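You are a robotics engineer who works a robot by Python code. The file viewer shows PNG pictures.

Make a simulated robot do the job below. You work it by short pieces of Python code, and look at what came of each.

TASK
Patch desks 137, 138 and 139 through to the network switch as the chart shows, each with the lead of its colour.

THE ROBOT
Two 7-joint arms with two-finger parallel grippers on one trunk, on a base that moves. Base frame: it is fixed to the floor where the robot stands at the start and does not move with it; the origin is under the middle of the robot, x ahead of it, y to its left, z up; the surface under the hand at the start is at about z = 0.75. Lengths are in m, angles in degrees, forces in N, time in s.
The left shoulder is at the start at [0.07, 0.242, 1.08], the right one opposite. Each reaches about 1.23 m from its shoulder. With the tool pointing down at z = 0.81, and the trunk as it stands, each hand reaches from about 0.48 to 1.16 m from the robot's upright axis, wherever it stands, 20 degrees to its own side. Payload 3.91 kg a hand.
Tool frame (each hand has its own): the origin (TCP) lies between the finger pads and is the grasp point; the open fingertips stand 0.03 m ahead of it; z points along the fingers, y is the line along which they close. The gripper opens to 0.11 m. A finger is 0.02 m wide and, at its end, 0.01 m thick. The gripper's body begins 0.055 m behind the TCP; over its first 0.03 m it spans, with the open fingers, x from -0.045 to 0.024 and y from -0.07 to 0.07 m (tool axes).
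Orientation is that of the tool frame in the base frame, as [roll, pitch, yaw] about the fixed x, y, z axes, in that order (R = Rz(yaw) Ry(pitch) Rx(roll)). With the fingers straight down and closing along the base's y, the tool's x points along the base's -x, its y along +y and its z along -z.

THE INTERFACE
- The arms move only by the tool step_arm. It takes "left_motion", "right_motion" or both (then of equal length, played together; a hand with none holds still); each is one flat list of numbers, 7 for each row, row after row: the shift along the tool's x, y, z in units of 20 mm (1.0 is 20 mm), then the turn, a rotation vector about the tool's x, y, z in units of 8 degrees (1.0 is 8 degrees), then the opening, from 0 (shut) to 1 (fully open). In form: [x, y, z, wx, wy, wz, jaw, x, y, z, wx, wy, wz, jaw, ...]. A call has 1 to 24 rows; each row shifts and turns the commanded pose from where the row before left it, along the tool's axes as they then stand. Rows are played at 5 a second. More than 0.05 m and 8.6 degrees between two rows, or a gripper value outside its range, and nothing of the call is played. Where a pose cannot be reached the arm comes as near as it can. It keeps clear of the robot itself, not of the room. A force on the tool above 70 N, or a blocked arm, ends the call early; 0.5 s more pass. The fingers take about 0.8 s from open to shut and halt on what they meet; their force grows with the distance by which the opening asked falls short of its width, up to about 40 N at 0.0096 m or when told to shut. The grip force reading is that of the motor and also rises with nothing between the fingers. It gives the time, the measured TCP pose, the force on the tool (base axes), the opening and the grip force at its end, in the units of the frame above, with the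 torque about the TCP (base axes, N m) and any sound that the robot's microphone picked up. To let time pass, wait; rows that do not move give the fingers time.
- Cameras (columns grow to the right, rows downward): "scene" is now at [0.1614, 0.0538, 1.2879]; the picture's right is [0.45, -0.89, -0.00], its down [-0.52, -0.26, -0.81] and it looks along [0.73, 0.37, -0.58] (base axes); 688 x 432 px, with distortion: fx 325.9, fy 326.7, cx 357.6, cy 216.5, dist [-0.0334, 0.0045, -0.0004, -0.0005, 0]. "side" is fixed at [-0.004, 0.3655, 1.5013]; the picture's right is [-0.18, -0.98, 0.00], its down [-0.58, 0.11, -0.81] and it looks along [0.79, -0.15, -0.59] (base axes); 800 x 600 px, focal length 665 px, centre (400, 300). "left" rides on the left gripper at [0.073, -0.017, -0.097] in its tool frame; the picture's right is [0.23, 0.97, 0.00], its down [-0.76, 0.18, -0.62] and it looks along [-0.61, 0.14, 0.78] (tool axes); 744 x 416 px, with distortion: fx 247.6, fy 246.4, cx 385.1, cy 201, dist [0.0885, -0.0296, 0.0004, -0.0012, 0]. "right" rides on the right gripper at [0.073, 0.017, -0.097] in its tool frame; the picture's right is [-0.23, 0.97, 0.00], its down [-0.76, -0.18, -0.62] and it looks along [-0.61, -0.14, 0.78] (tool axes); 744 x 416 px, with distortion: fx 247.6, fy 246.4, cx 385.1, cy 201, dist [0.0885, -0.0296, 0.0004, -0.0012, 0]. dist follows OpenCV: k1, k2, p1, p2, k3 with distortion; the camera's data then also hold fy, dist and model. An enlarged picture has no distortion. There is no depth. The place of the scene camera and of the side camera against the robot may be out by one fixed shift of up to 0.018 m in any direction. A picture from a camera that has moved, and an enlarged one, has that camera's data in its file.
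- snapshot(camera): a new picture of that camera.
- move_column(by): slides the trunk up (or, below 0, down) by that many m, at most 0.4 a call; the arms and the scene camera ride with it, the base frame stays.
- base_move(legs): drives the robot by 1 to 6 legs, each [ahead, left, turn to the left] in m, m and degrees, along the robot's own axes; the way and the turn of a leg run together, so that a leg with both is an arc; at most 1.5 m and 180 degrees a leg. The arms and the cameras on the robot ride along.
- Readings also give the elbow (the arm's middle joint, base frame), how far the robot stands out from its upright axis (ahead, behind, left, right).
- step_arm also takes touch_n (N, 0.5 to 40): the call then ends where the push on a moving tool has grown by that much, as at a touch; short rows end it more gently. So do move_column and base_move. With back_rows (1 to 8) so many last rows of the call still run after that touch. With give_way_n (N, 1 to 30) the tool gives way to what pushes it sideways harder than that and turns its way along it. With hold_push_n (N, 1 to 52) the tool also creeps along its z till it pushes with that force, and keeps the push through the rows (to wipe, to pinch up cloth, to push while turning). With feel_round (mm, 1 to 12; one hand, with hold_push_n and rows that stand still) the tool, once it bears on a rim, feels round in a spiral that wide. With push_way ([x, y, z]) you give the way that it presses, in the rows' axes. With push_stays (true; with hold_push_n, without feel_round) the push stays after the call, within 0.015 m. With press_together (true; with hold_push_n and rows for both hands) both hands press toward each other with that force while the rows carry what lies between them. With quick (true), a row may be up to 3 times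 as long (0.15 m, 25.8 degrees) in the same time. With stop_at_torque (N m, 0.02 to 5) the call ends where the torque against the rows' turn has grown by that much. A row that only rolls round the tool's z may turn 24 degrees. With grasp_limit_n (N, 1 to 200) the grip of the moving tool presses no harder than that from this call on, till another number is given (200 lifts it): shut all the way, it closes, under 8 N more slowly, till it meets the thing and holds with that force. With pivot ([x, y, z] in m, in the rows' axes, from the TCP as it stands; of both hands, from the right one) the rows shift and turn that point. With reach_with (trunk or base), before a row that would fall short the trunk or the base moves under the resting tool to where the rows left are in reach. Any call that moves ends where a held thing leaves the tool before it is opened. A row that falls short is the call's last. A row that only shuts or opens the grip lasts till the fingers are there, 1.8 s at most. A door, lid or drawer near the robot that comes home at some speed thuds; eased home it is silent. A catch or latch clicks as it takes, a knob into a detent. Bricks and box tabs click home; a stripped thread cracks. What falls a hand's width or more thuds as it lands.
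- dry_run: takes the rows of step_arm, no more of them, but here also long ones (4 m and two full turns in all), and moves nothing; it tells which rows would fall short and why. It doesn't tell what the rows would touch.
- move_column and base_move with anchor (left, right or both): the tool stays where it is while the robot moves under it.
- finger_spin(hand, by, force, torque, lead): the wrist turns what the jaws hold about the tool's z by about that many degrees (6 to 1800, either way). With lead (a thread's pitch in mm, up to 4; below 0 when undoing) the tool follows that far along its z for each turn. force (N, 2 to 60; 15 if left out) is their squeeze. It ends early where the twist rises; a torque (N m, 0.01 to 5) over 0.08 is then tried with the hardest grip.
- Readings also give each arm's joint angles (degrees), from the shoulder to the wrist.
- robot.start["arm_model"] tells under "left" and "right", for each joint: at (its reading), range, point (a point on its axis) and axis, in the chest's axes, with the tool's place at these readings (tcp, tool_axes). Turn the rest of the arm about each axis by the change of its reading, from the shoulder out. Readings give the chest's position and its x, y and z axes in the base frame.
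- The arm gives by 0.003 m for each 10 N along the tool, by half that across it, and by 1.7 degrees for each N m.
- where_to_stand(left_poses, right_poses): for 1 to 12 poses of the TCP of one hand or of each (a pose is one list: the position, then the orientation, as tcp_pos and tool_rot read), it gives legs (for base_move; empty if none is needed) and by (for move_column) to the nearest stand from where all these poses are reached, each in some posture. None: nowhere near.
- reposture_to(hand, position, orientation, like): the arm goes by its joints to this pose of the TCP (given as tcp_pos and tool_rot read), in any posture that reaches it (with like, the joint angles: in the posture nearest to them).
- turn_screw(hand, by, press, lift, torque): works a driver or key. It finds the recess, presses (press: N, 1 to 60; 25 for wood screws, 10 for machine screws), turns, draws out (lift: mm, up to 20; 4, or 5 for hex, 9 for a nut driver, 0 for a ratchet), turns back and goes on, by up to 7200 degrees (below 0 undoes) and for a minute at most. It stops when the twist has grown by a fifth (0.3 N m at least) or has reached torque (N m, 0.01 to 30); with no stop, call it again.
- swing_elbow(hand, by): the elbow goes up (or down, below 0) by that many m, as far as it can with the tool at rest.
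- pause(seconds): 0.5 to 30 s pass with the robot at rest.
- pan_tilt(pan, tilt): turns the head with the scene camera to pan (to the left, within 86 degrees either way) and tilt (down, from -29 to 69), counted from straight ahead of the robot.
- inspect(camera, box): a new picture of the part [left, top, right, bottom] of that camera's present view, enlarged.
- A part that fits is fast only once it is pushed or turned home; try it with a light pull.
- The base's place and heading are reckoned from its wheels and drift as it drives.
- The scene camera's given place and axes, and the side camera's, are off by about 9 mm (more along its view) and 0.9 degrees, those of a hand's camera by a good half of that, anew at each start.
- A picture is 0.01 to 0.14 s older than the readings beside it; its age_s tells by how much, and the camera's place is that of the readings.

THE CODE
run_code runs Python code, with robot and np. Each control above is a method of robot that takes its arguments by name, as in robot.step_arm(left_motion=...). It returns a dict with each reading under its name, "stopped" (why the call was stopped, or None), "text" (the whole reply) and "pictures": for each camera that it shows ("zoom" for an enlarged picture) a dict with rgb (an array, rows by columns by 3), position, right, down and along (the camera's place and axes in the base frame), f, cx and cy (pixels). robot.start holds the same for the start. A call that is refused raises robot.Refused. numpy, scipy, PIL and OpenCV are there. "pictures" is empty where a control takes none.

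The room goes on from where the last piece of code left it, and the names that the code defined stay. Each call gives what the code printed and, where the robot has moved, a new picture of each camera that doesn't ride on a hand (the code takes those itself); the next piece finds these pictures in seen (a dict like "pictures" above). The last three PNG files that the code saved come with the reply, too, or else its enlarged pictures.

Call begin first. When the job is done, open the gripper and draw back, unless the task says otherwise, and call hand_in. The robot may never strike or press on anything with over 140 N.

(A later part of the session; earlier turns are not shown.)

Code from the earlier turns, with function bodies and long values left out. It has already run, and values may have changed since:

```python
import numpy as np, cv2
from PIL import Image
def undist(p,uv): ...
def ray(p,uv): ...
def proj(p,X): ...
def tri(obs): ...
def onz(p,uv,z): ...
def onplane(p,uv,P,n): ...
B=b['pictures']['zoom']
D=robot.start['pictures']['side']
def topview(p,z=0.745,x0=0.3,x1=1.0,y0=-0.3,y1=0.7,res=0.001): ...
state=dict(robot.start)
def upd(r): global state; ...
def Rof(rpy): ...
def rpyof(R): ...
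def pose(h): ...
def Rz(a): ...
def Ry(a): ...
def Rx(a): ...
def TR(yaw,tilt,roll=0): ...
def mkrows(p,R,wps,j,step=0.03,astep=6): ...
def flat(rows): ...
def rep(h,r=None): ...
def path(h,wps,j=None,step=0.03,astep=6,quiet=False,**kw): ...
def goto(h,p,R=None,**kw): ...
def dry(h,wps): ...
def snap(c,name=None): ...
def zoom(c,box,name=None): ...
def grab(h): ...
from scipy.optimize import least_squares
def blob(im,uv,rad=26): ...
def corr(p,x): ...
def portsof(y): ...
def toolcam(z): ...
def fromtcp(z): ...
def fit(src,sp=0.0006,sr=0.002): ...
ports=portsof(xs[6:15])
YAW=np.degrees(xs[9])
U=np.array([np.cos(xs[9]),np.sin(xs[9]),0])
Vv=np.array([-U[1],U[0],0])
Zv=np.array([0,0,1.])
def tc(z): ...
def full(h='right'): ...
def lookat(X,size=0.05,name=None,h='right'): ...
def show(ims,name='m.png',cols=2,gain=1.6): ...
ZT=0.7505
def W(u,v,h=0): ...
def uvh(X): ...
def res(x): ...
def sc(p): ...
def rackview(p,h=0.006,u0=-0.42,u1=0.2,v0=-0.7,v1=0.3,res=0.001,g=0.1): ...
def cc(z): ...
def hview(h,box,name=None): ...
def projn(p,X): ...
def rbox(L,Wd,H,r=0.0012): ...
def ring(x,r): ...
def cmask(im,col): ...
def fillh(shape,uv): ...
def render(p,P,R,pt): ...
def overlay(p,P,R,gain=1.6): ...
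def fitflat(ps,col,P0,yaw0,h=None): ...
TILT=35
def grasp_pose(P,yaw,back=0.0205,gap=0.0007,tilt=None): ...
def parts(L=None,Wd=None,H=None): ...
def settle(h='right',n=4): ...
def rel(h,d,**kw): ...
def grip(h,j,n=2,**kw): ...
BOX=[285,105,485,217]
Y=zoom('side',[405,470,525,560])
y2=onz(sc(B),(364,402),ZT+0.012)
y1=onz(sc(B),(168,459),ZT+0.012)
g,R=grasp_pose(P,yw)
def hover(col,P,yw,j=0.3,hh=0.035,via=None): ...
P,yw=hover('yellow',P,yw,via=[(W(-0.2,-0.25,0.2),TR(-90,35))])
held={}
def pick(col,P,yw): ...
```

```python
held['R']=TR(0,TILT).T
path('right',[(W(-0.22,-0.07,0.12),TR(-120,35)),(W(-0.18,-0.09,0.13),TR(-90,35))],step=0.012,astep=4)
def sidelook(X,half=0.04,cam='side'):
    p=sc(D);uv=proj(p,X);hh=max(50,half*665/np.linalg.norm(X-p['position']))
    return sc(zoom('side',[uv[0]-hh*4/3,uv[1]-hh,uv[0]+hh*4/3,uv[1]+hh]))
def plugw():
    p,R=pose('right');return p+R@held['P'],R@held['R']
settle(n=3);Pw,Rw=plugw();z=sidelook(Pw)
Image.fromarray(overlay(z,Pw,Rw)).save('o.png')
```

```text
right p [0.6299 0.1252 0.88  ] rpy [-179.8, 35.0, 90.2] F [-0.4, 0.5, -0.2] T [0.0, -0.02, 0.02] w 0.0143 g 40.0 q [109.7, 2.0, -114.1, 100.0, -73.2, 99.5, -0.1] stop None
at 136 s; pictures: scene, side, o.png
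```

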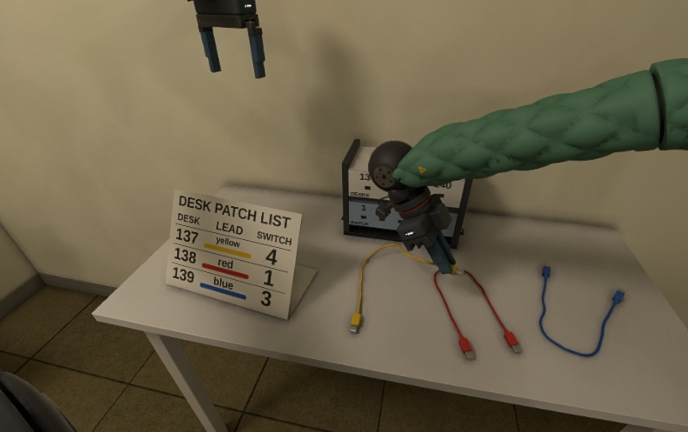

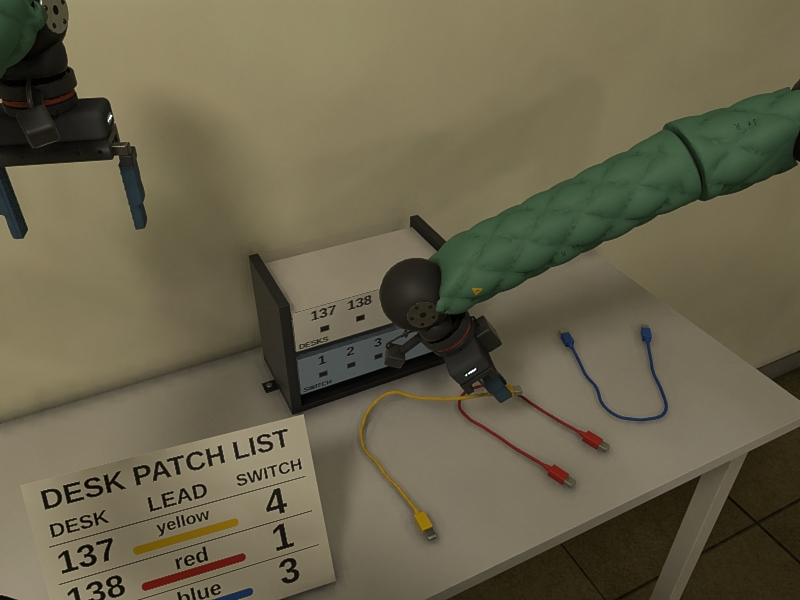

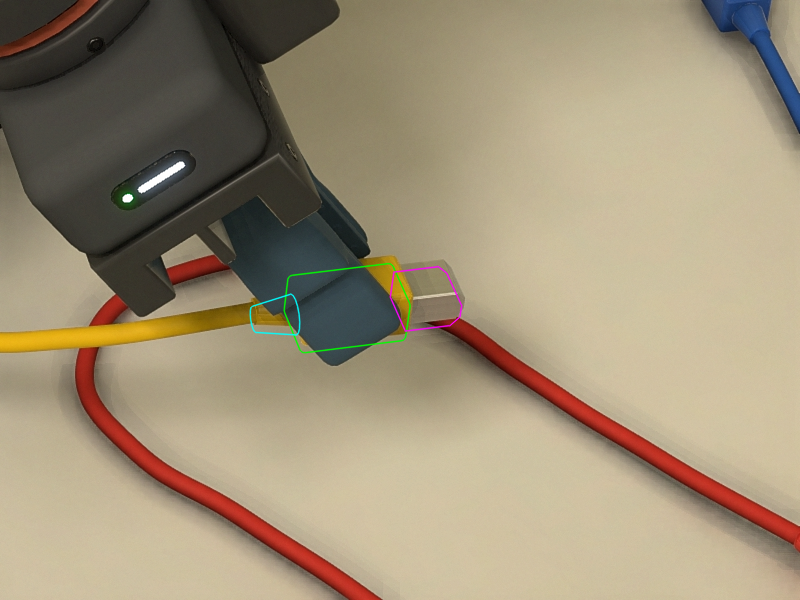

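```python
def inpose(port,gap,dv=0,dz=0):
    R=Rz(YAW)@held['R'].T
    P=port-U*(0.013+gap)+Vv*dv+Zv*dz
    return P-R@held['P'],R
def portlook(k,extra=()):
    z=hview('right',[270,100,470,212]);p=cc(z)
    im=overlay(tc(z),held['P'],held['R'])
    for kk in ports:
        q=np.array([ports[kk]+Vv*a*0.0062+Zv*b*0.0044 for a,b in[(-1,-1),(1,-1),(1,1),(-1,1)]])
        cv2.polylines(im,[np.round(projn(p,q)*16).astype('i4')],True,(0,255,0),1,cv2.LINE_AA,4)
    return z,p,im
path('right',[(W(-0.14,-0.07,0.12),TR(-30,35)),inpose(ports['4'],0.04,0,0)],step=0.012,astep=4)
goto('right',*inpose(ports['4'],0.012,0,-0.018),step=0.008);settle(n=4)
z,p,im=portlook('4');show([im,z['rgb']*1.6],gain=1)
print(uvh(plugw()[0])-uvh(ports['4']))
```

```text
right p [0.7116 0.1949 0.8433] rpy [179.6, 35.3, -163.8] F [-0.4, -0.4, -1.9] T [-0.03, 0.0, -0.04] w 0.0143 g 40.3 q [110.2, 7.4, -118.7, 108.7, -119.2, 58.0, -81.2] stop None
right p [0.7359 0.201  0.8227] rpy [-179.9, 35.1, -163.2] F [-0.5, -0.9, -0.4] T [0.02, 0.01, -0.05] w 0.0143 g 40.6 q [108.4, 6.4, -119.5, 104.9, -119.3, 56.5, -83.5] stop None
[-0.0258 -0.0023 -0.0196]
at 147 s; pictures: scene, side, m.png
```

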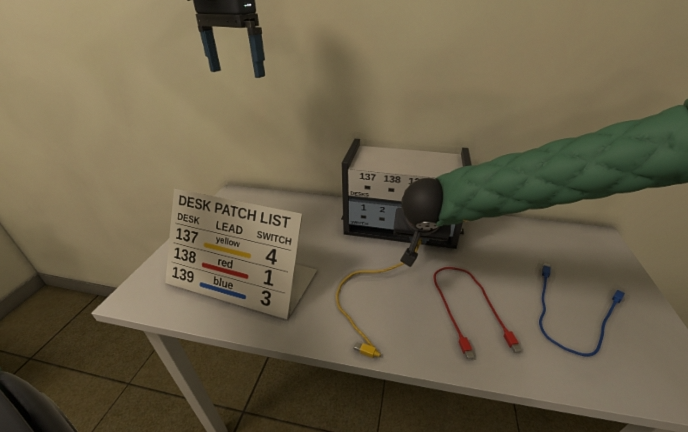

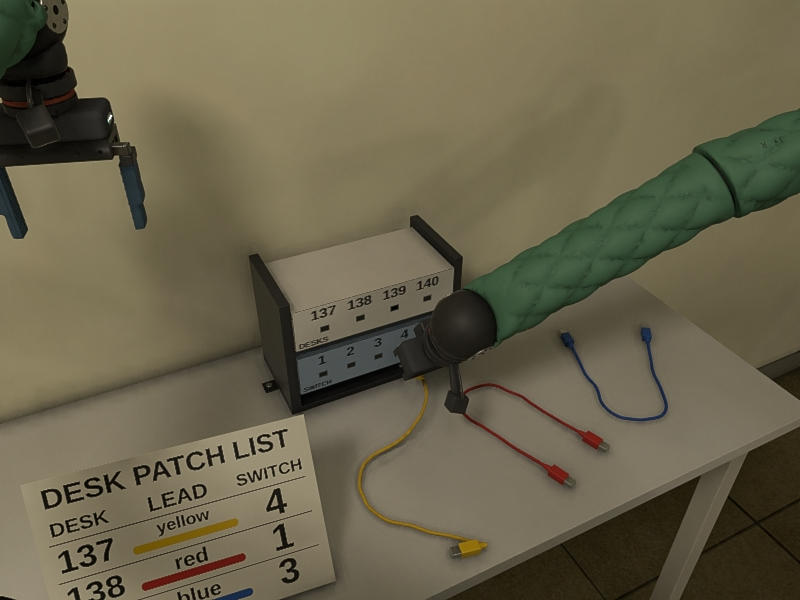

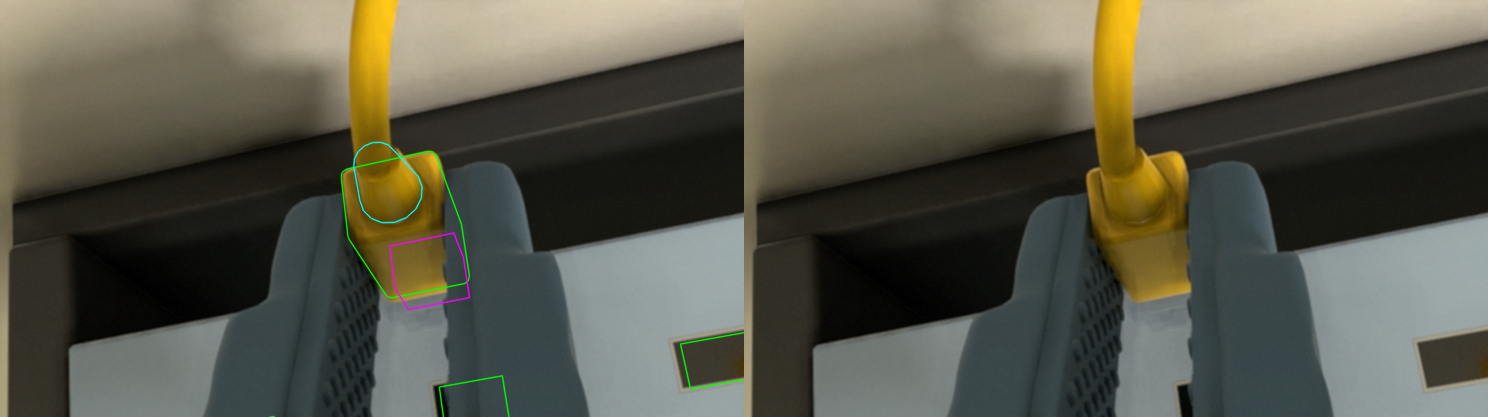

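```python
z1=zoom('side',[410,500,540,597]);z2=zoom('scene',[325,310,415,366])
Image.fromarray(rackview(sc(snap('side')))).save('t1.png')
show([z1,z2],gain=1.4)
```

```text
at 147 s; pictures: t1.png, m.png
```

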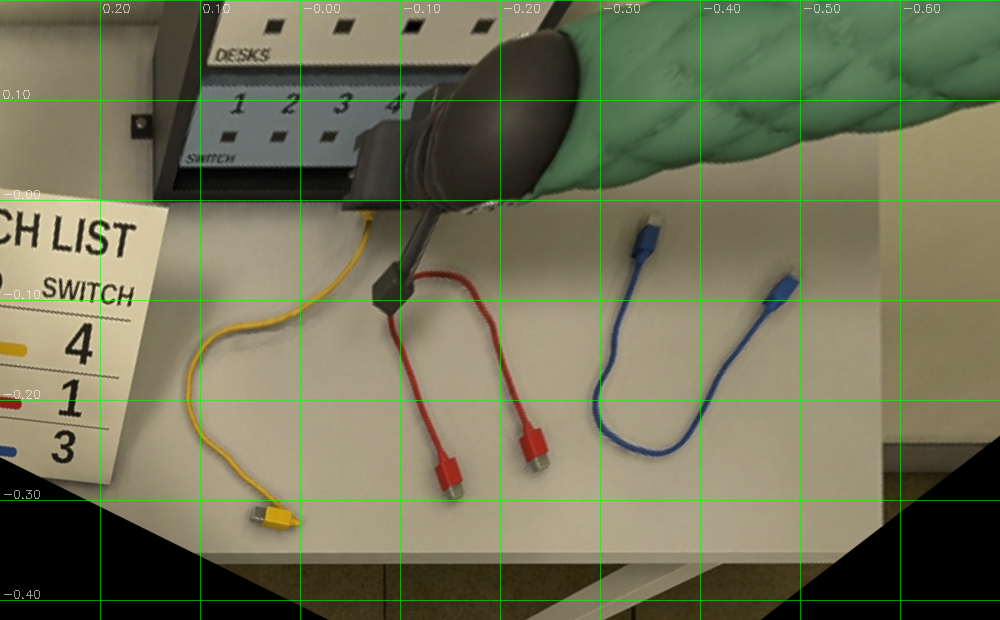

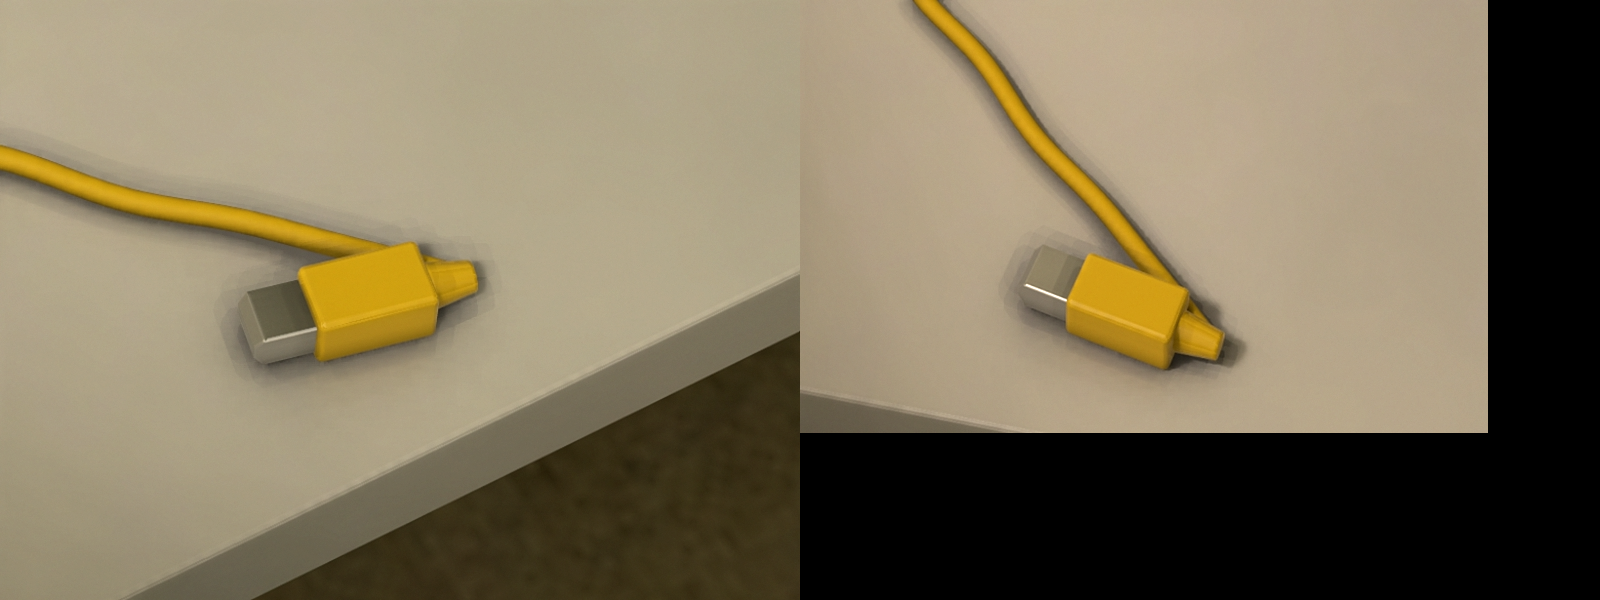

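```python
def portfit(keys,box=[215,95,555,285],name='o.png'):
    z=hview('right',box);p=cc(z);im=np.clip(z['rgb']*1.8,0,255).astype('u1');ob=[]
    for k in keys:
        uv=projn(p,ports[k])[0];s=p['f']/np.linalg.norm(ports[k]-p['position'])
        c=blob(z['rgb'],uv,int(s*0.012));ob.append((k,c));cv2.circle(im,tuple(np.round(c).astype(int)),2,(255,0,0),-1)
    def res(x): return np.r_[np.concatenate([(projn(p,ports[k]+U*x[0]+Vv*x[1]+Zv*x[2])[0]-c)/0.5 for k,c in ob]),x/[0.0007,0.002,0.002]]
    s=least_squares(res,np.zeros(3),x_scale=0.001);print('port shift u,v,z mm',s.x*1000,'res',s.fun.round(1))
    d=U*s.x[0]+Vv*s.x[1]+Zv*s.x[2]
    for kk in ports:
        q=np.array([ports[kk]+d+Vv*a*0.0065+Zv*b*0.0047 for a,b in[(-1,-1),(1,-1),(1,1),(-1,1)]])
        cv2.polylines(im,[np.round(projn(p,q)*16).astype('i4')],True,(0,255,0),1,cv2.LINE_AA,4)
    Image.fromarray(im).save(name)
    # plug through the same camera pose
    t=tc(z);Rc=np.array([p['right'],p['down'],p['along']]).T@np.array([t['right'],t['down'],t['along']])
    Pw=p['position']+Rc@(held['P']-t['position']);Rw=Rc@held['R']
    return d,Pw,Rw
d,Pw,Rw=portfit(['3','5']);tip=Pw+Rw[:,0]*0.013
print('tip-port',(uvh(tip)-uvh(ports['4']+d))*1000,rpyof(Rz(-YAW)@Rw))
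```

```text
port shift u,v,z mm [4.2587 0.0418 0.0376] res [  4.2   9.5  -4.8 -10.6   6.1   0.    0. ]
tip-port [-17.0619  -2.1262 -19.5576] [-0.0732  0.0658  0.0509]
at 147 s; pictures: o.png
```

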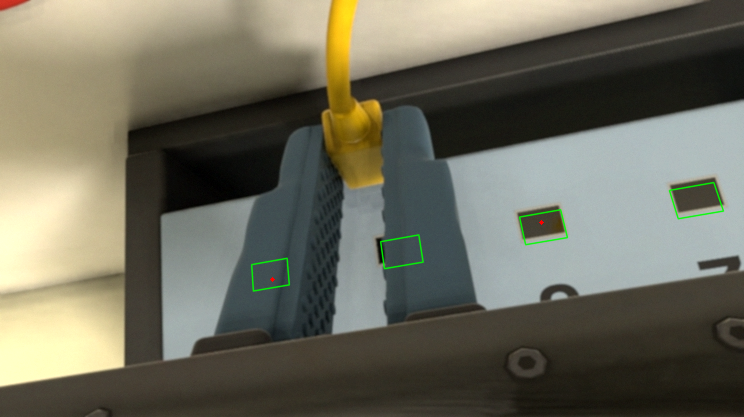

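```python
def align(k,keys,gap=0.006,move=True,box=[215,60,625,290]):
    d,Pw,Rw=portfit(keys,box);tip=Pw+Rw[:,0]*0.013
    e=uvh(tip)-uvh(ports[k]+d);print('tip-port',e*1000,rpyof(Rz(-YAW)@Rw))
    if move: rel('right',U*(-gap-e[0])-Vv*e[1]-Zv*e[2],step=0.006,quiet=True)
    return e
align('4',['3','2','1']);settle(n=3)
align('4',['3','2'],move=False)
```

```text
port shift u,v,z mm [ 0.5127 -0.9373 -0.7013] res [-0.1 -0.3 -0.5 -0.1  0.6  0.3  0.7 -0.5 -0.4]
tip-port [-13.3159  -1.1471 -18.8186] [-0.0732  0.0658  0.0509]
port shift u,v,z mm [0.13   0.0017 0.1526] res [-0.2 -0.   0.2  0.   0.2  0.   0.1]
tip-port [-5.9006  0.3593 -0.5064] [-0.0727 -0.0805  0.0392]
at 150 s; pictures: scene, side, o.png
```

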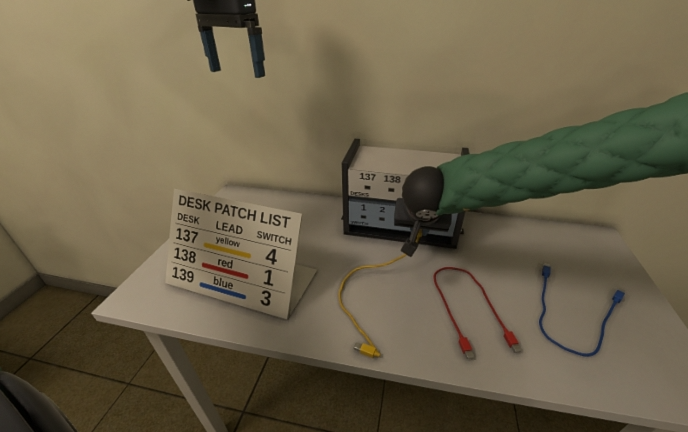

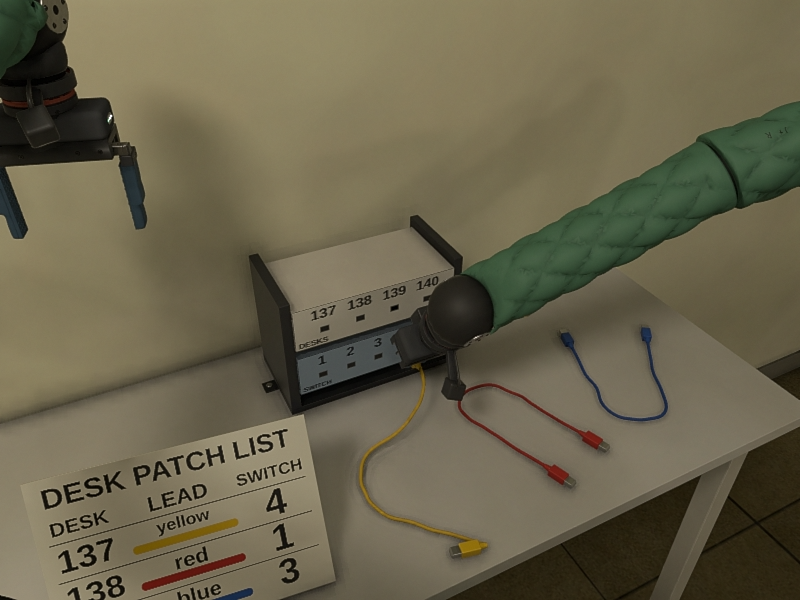

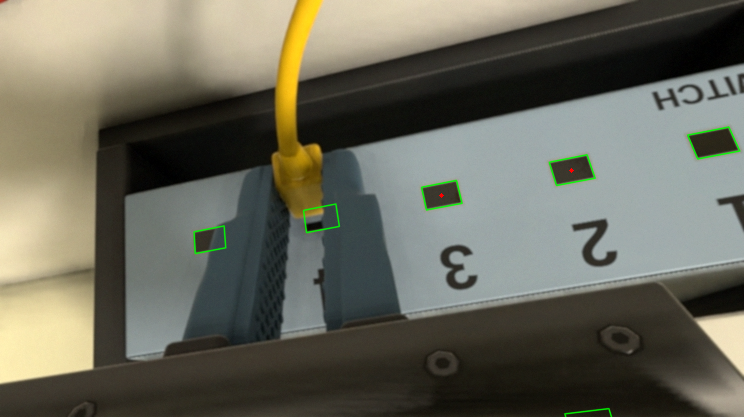

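```python
def status(k):
    Pw,Rw=plugw();tip=Pw+Rw[:,0]*0.013;F=np.array(state['right_ft_force'])
    snd=[l for l in state['text'].split('\n') if any(w in l.lower() for w in('sound','click','heard','microphone','felt','went'))]
    print('tip-port mm',((uvh(tip)-uvh(ports[k]))*1000).round(1),'F uvz',np.round([F@U,F@Vv,F[2]],1),'T',state['right_ft_torque'],'w',state['right_width'],'|',state['stopped'],snd)
rel('right',-Vv*0.0003+Zv*0.0002,quiet=True)
r=rel('right',U*0.017,step=0.0008,touch_n=5,quiet=True);status('4')
z,p,im=portlook('4');show([im,z['rgb']*1.6],gain=1)
```

```text
tip-port mm [-1.5 -0.3  0.4] F uvz [ 0.8  1.6 -0.3] T [0.03, 0.03, 0.01] w 0.0143 | stopped in row 7 (right hand): the force on the tool changed by as much as was asked; the commanded pose now lies on the row's line, as far along as the tool got []
at 152 s; pictures: scene, side, m.png
```

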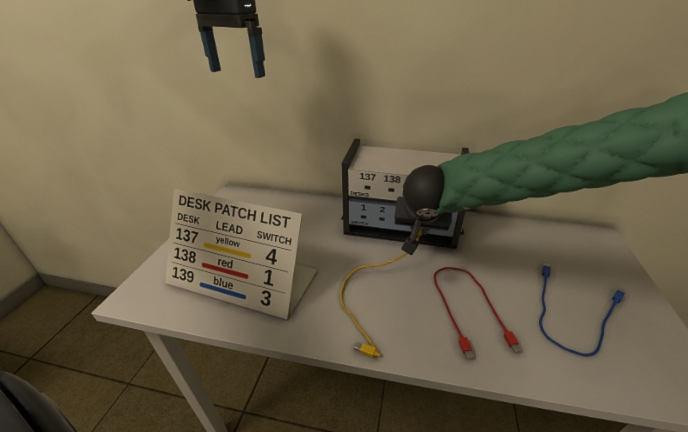

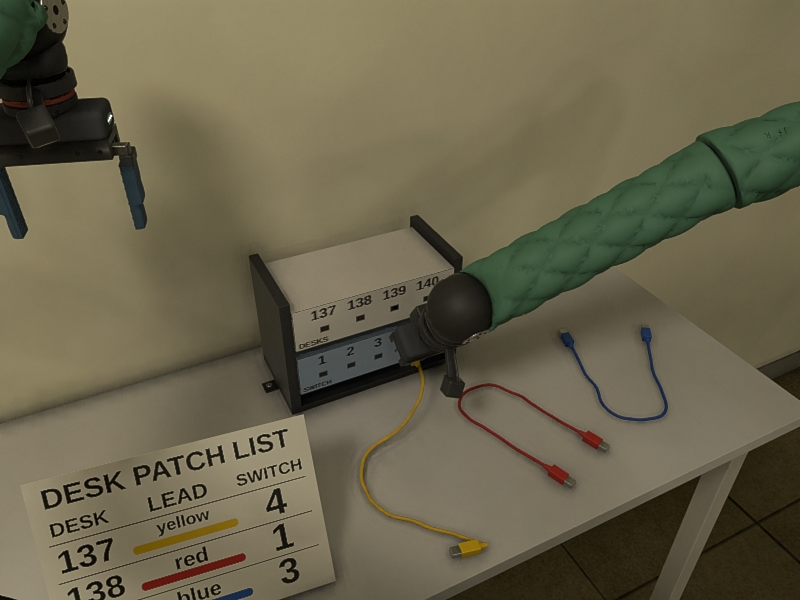

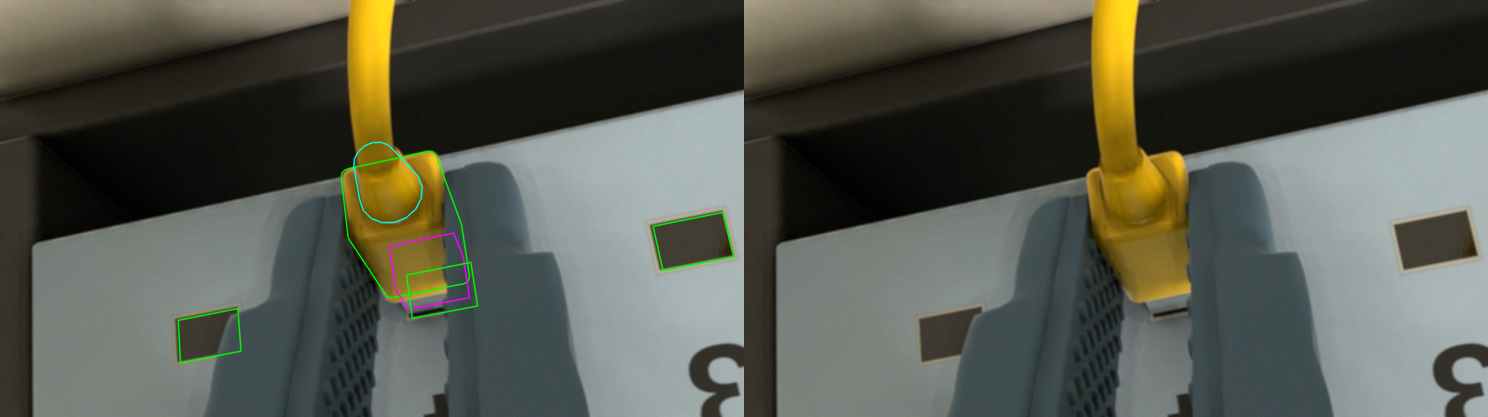

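```python
def feel(k,F=14,rad=3):
    pw=[float(x) for x in pose('right')[1].T@U]
    r=upd(robot.step_arm(right_motion=[0,0,0,0,0,0,0]*4,hold_push_n=F,feel_round=rad,push_way=pw));status(k)
    return r
r=feel('4');print(r['text'])
z,p,im=portlook('4');show([im,z['rgb']*1.6],gain=1)
```

```text
tip-port mm [10.2  0.2 -0.9] F uvz [-3.5 -0.8  1.6] T [0.01, -0.08, -0.01] w 0.0143 | stopped in row 4 (right hand): it sank and bears again, or is held from two sides; the commanded pose is now the measured one ['the right tool went since the first touch: [0.0093, 0.0034, 0.0023]', 'heard: snap']
clock: 156.6
left_tcp_pos: [0.6556, 0.5911, 1.1744]
left_tool_rot: [-179.9, -0.1, -180.0]
left_ft_force: [0.3, -0.2, -0.8]
left_mean force: [0.07, 0.02, -0.04]
left_ft_torque: [0.0, 0.0, 0.02]
left_width: 0.11
left_gripper_force: 0.1
left_joint angles: [-12.4, 118.5, 21.9, 99.1, 118.3, -92.3, 18.3]
left_elbow: [0.1636, 0.7107, 1.3332]
right_tcp_pos: [0.7597, 0.2097, 0.8438]
right_tool_rot: [-179.6, 31.6, -163.5]
right_ft_force: [-3.1, -1.8, 1.6]
right_mean force: [-6.67, -1.57, 1.59]
right_ft_torque: [0.01, -0.08, -0.01]
right_width: 0.0143
right_gripper_force: 39.7
right_joint angles: [109.0, 5.8, -117.8, 100.4, -110.9, 56.5, -91.2]
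right_elbow: [0.5895, -0.2649, 1.2379]
right joints allow a turn about the tool's z of: [310.0, -80.0]
the right tool went since the first touch: [0.0093, 0.0034, 0.0023]
trunk travel left (down, up): [-0.522, 0.418]
robot x, y, heading: [0.0015, 0.001, -0.0]
stands out: [0.787, 0.27, 0.811, 0.341]
chest position: [0.0098, 0.0053, 1.0761]
chest axes: [[1.0, -0.0001, -0.0084], [0.0001, 1.0, -0.0046], [0.0084, 0.0046, 1.0]]
head pan, tilt: [26.7, 35.0]
heard: snap
stopped in row 4 (right hand): it sank and bears again, or is held from two sides; the commanded pose is now the measured one
at 157 s; pictures: scene, side, m.png
```

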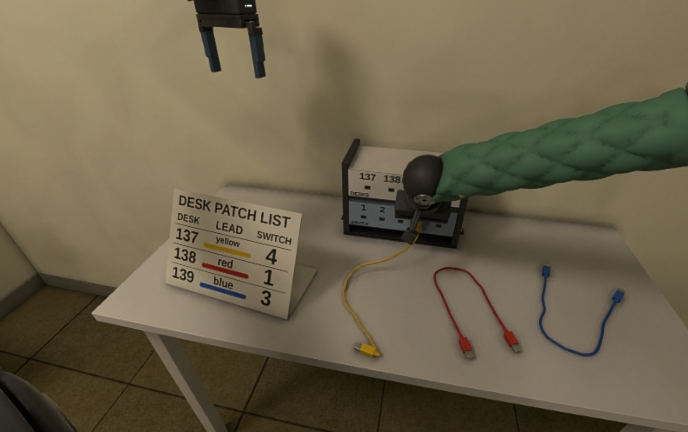

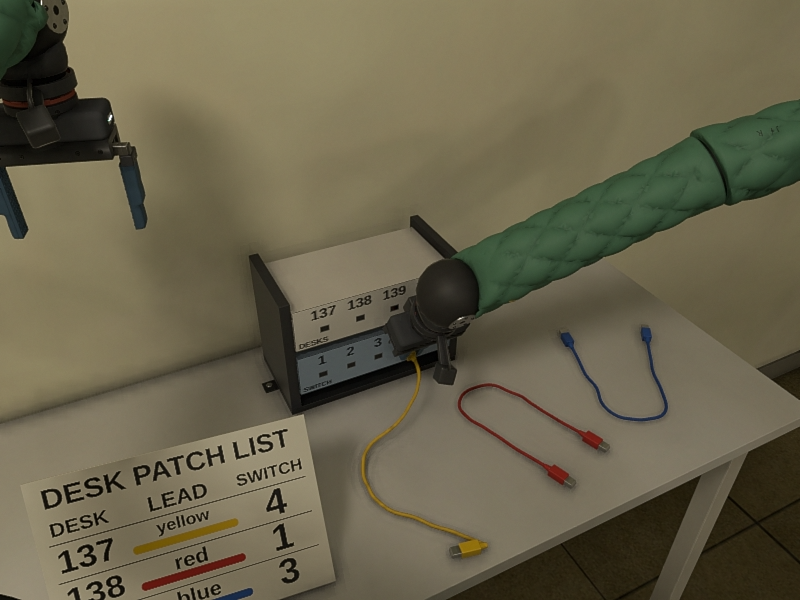

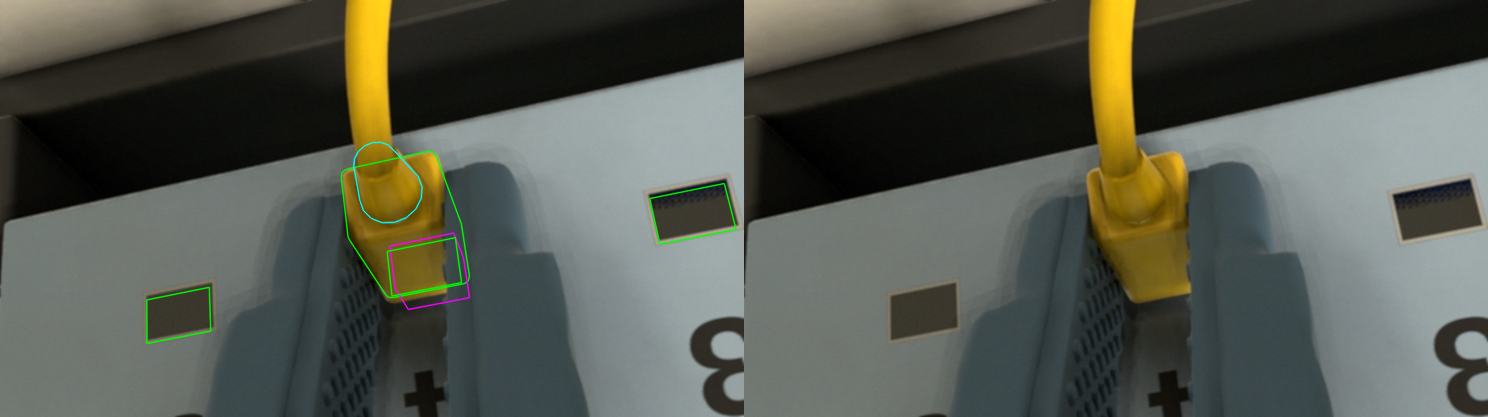

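```python
def level(k):
    Pw,Rw=plugw();piv=Pw+Rw[:,0]*0.006
    R=Rz(YAW)@held['R'].T
    goto('right',piv-R@(held['P']+held['R'][:,0]*0.006),R,astep=0.8,quiet=True)
    upd(robot.pause(seconds=0.6));status(k);print(state['right_tool_rot'],state.get('right_mean force'))
level('4')
for i in range(3):
    rel('right',U*0.0012,step=0.0006,quiet=True);upd(robot.pause(seconds=0.5));status('4');print(state['right_tool_rot'])
    if np.array(state['right_ft_force'])@U<-9: break
```

```text
tip-port mm [10.3  0.6  1.9] F uvz [2.  1.9 0.2] T [0.05, -0.04, 0.07] w 0.0143 | None []
[-179.8, 34.8, -162.9] [1.38, 2.76, 0.63]
tip-port mm [10.4  0.7  2. ] F uvz [-1.  -0.9 -1.8] T [-0.02, 0.03, -0.06] w 0.0143 | None []
[-179.8, 34.6, -162.9]
tip-port mm [10.4  0.4  1.9] F uvz [-8.2 -3.4  1.8] T [-0.08, 0.12, -0.1] w 0.0143 | None []
[-179.5, 34.4, -163.3]
tip-port mm [10.5  0.5  1.8] F uvz [-10.7  -1.8  -1.4] T [-0.15, 0.27, -0.02] w 0.0143 | None []
[-179.5, 34.0, -162.9]
at 162 s; pictures: scene, side
```

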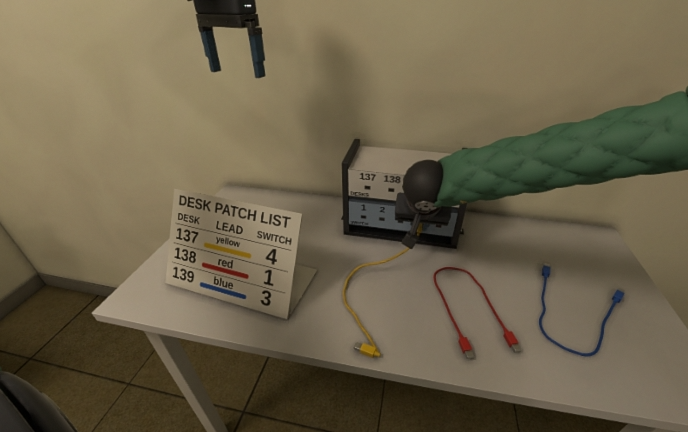

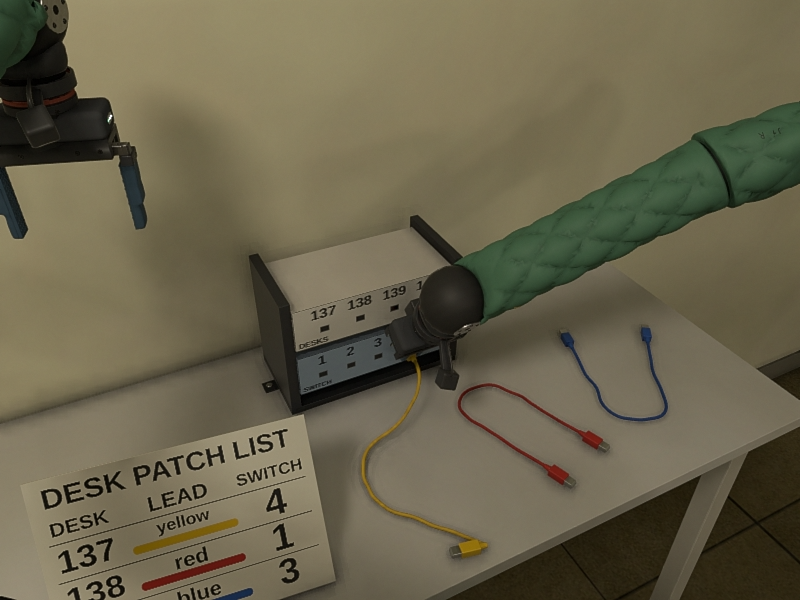

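```python
def mF(): 
    F=np.array(state.get('right_mean force',state['right_ft_force']));return np.array([F@U,F@Vv,F[2]])
def pulltest(k,Fp=3.0,n=12):
    for i in range(n):
        rel('right',-U*0.0007,quiet=True);upd(robot.pause(seconds=0.5))
        Pw,Rw=plugw();print(i,((uvh(Pw+Rw[:,0]*0.013)-uvh(ports[k]))*1000).round(1),mF().round(1),[l for l in state['text'].split('\n') if 'heard' in l])
        if mF()[0]>Fp: break
pulltest('4')
```

```text
0 [10.5  0.5  1.8] [-10.5  -1.   -1.1] []
1 [10.6  0.6  1.9] [-8.4 -0.9 -1.1] []
2 [10.5  0.6  1.8] [-4.9  0.  -1.5] []
3 [10.5  0.6  1.8] [-4.7  0.3 -1.4] []
4 [10.5  0.5  1.9] [-1.6 -1.1 -1.1] []
5 [10.5  0.5  1.9] [-1.6 -1.7 -1.3] []
6 [10.6  0.5  1.9] [ 2.2 -1.  -0.7] []
7 [10.5  0.5  1.9] [ 5.8 -0.5 -1.1] []
at 169 s; pictures: scene, side
```

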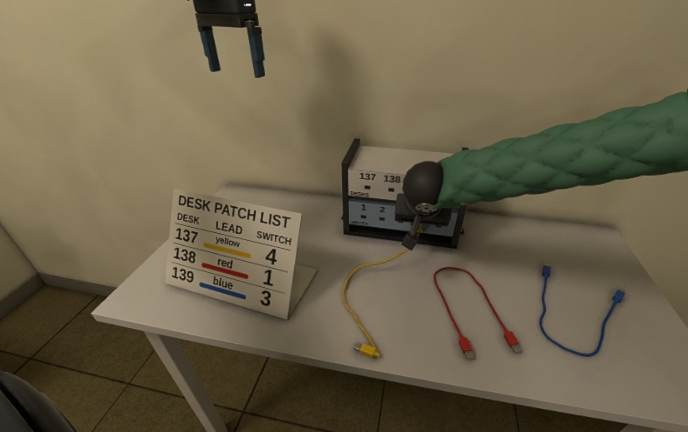

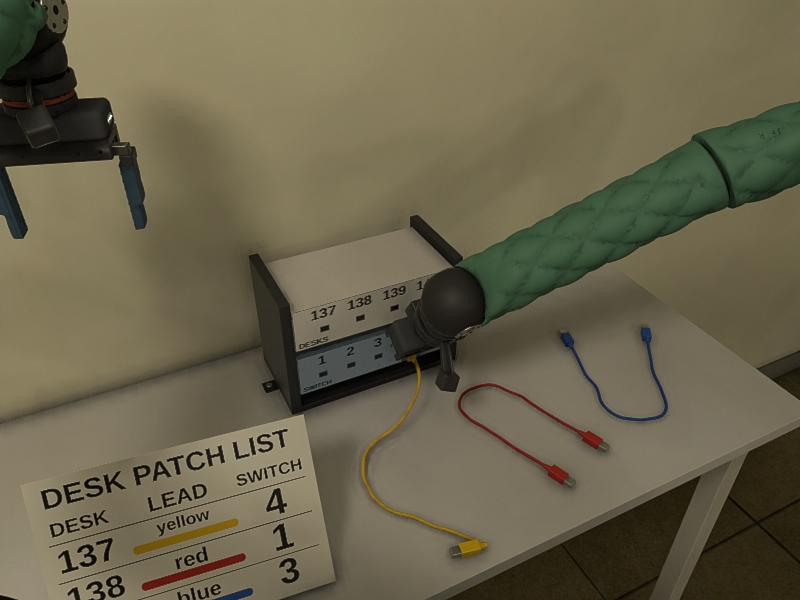

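```python
def release():
    rel('right',U*0.0013,quiet=True);upd(robot.pause(seconds=0.5));print(mF())
    grip('right',0.26,3)
    p,R=pose('right')
    path('right',[(p-R[:,2]*0.03,R),(p-R[:,2]*0.03-U*0.07+Zv*0.07,R)],step=0.01)
release()
goto('right',W(-0.13,-0.30,0.18),TR(10,35))
z=sidelook(ports['4'],0.06);Image.fromarray(overlay(z,ports['4']-U*0.001,Rz(YAW))).save('o.png')
Dn=sc(snap('side'));Image.fromarray(rackview(Dn)).save('t1.png')
```

```text
[ 2.8686 -0.496  -1.49  ]
right p [0.7582 0.2092 0.8441] rpy [-179.5, 34.6, -163.0] F [-0.3, -0.4, 0.4] T [0.02, -0.02, 0.0] w 0.029 g 0.1 q [108.9, 6.1, -118.3, 101.8, -115.8, 56.2, -87.9] stop None
right p [0.6732 0.1835 0.9376] rpy [-179.6, 34.7, -163.0] F [-0.5, 0.8, 0.4] T [0.0, -0.04, 0.0] w 0.029 g 0.1 q [117.0, 10.3, -113.5, 114.2, -110.7, 61.8, -84.3] stop None
right p [ 0.7389 -0.0639  0.9289] rpy [179.6, 34.8, -170.0] F [-0.2, -0.7, 0.0] T [0.02, 0.01, 0.0] w 0.029 g 0.0 q [119.6, 34.5, -123.0, 121.2, -114.9, 56.3, -93.8] stop None
at 176 s; pictures: scene, side, o.png, t1.png
```

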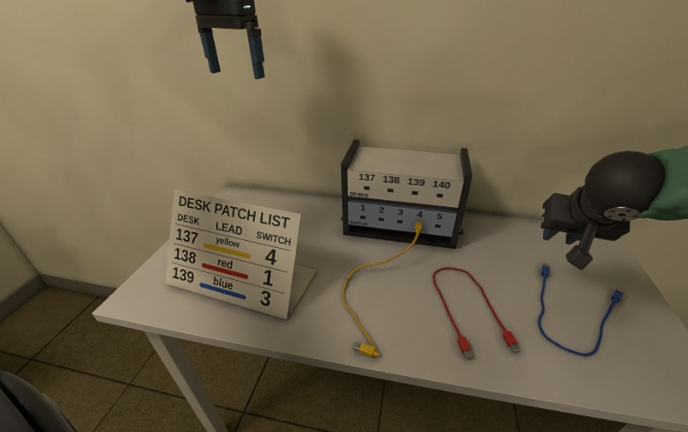

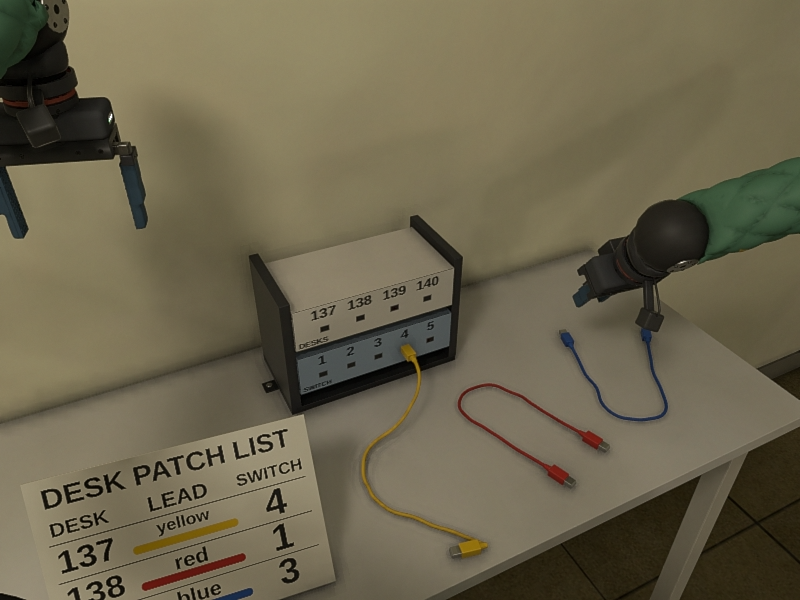

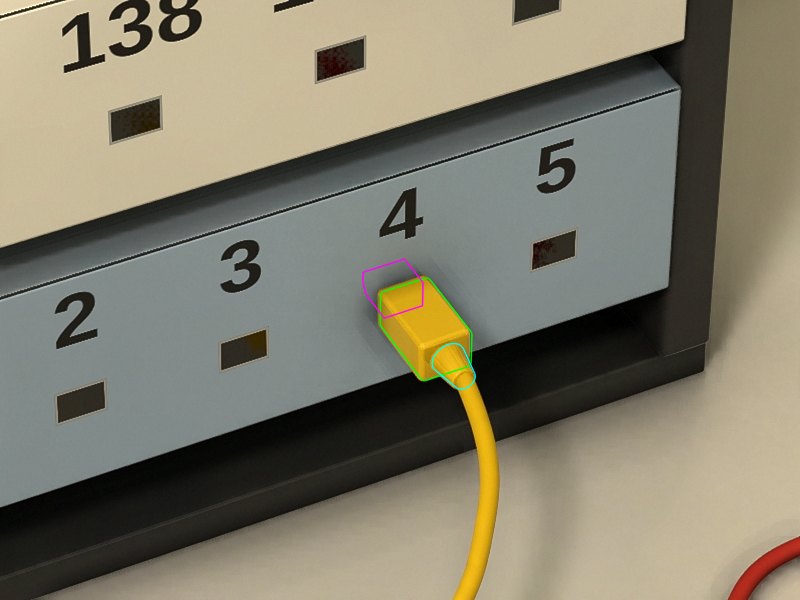

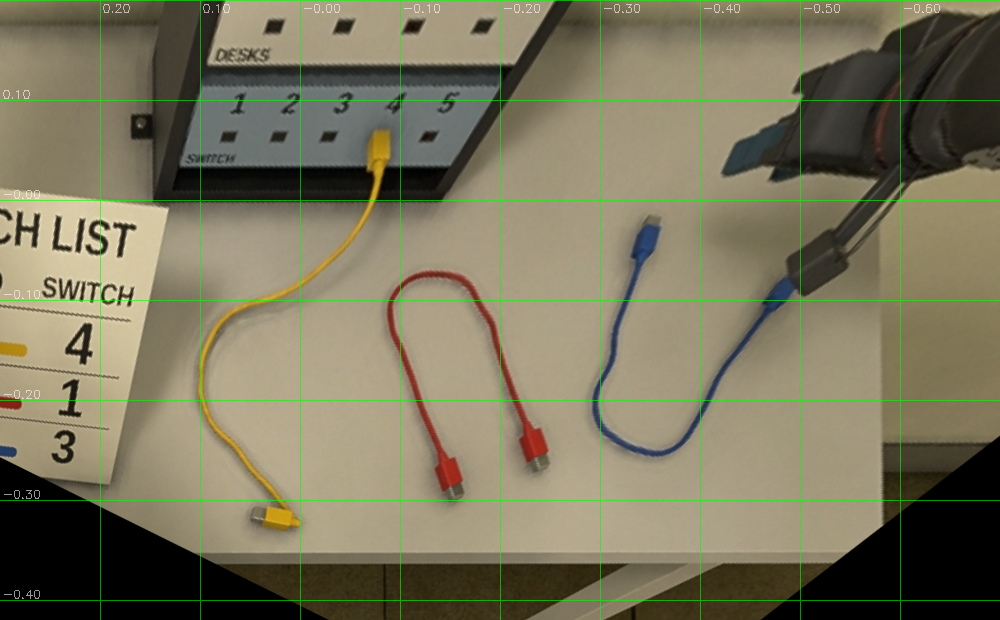

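```python
def sidefit(col,u,v,yaw):
    c=W(u,v,0.006);z=sidelook(c,0.05)
    P,yw,f=fitflat([z],col,c+Rz(yaw)[:,0]*0.013,yaw);print(col,P,yw,f,uvh(P))
    return P,yw,overlay(z,P,Rz(yw))
P,yw,im=sidefit('yellow',-0.316,0.022,-262)
Image.fromarray(im).save('o1.png')
g,R=grasp_pose(P,yw,back=0.008)
dry('right',[(W(-0.25,-0.15,0.2),TR(-130,25)),(g+[0,0,0.1],R),(g,R)])
```

```text
yellow [0.462  0.2054 0.7565] -265.1369258373924 1068.7403564453125 [-0.3166  0.036   0.006 ]
every row is in reach
at 176 s; pictures: scene, side, o1.png
```

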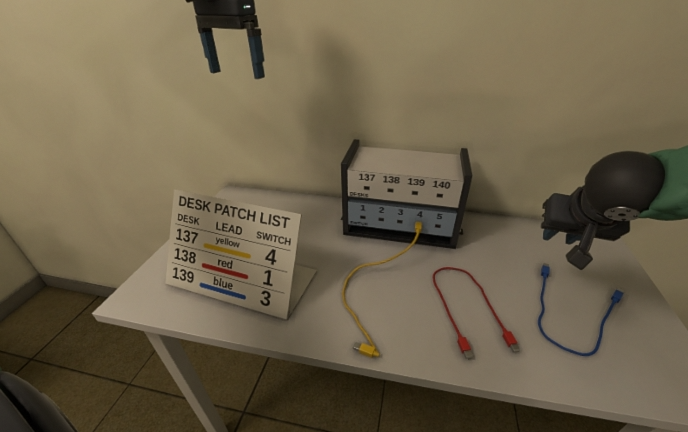

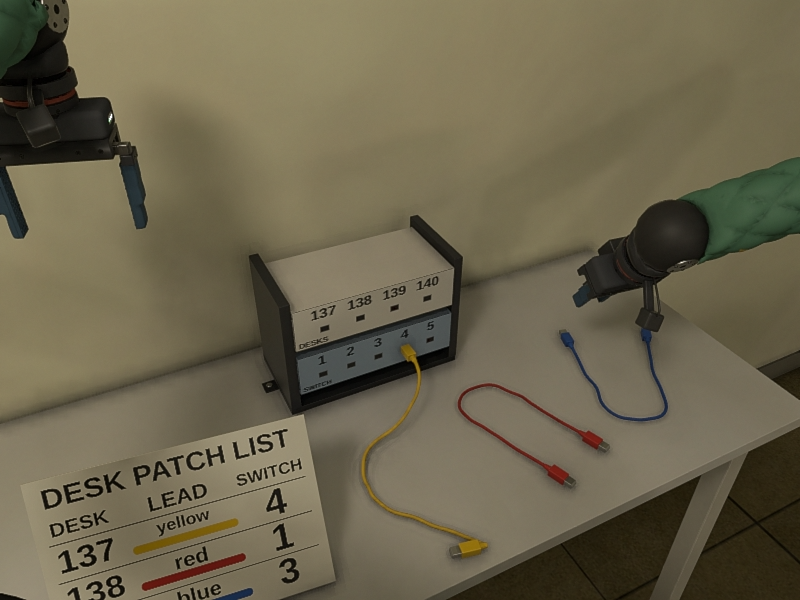

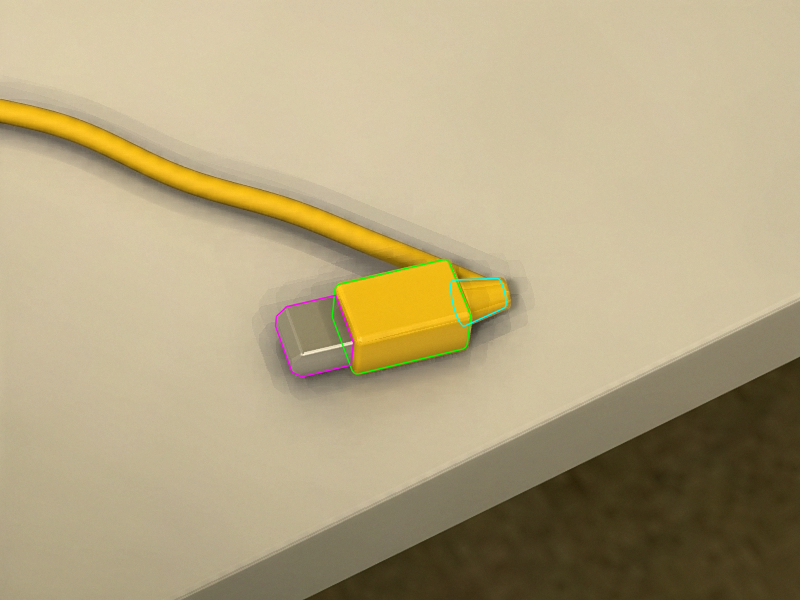

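```python
path('right',[(W(-0.25,-0.15,0.2),TR(-130,25))],quiet=True)
P,yw=hover('yellow',P,yw,j=0.21,hh=0.03)
```

```text
right p [0.4644 0.1758 0.8089] rpy [179.7333  35.1333 -85.3   ] F [ 0.4     0.2667 -0.5333] T [-0.03, 0.01, -0.01] w 0.023 g 0.1 q [129.3, -2.3, -138.6, 129.6, -21.6, -8.2, 133.4] stop None
fit [0.4619 0.2054 0.7565] -265.605931548516 2171.062744140625 shift [-0.0236 -0.0353  0.    ]
at 190 s; pictures: scene, side, o.png
```

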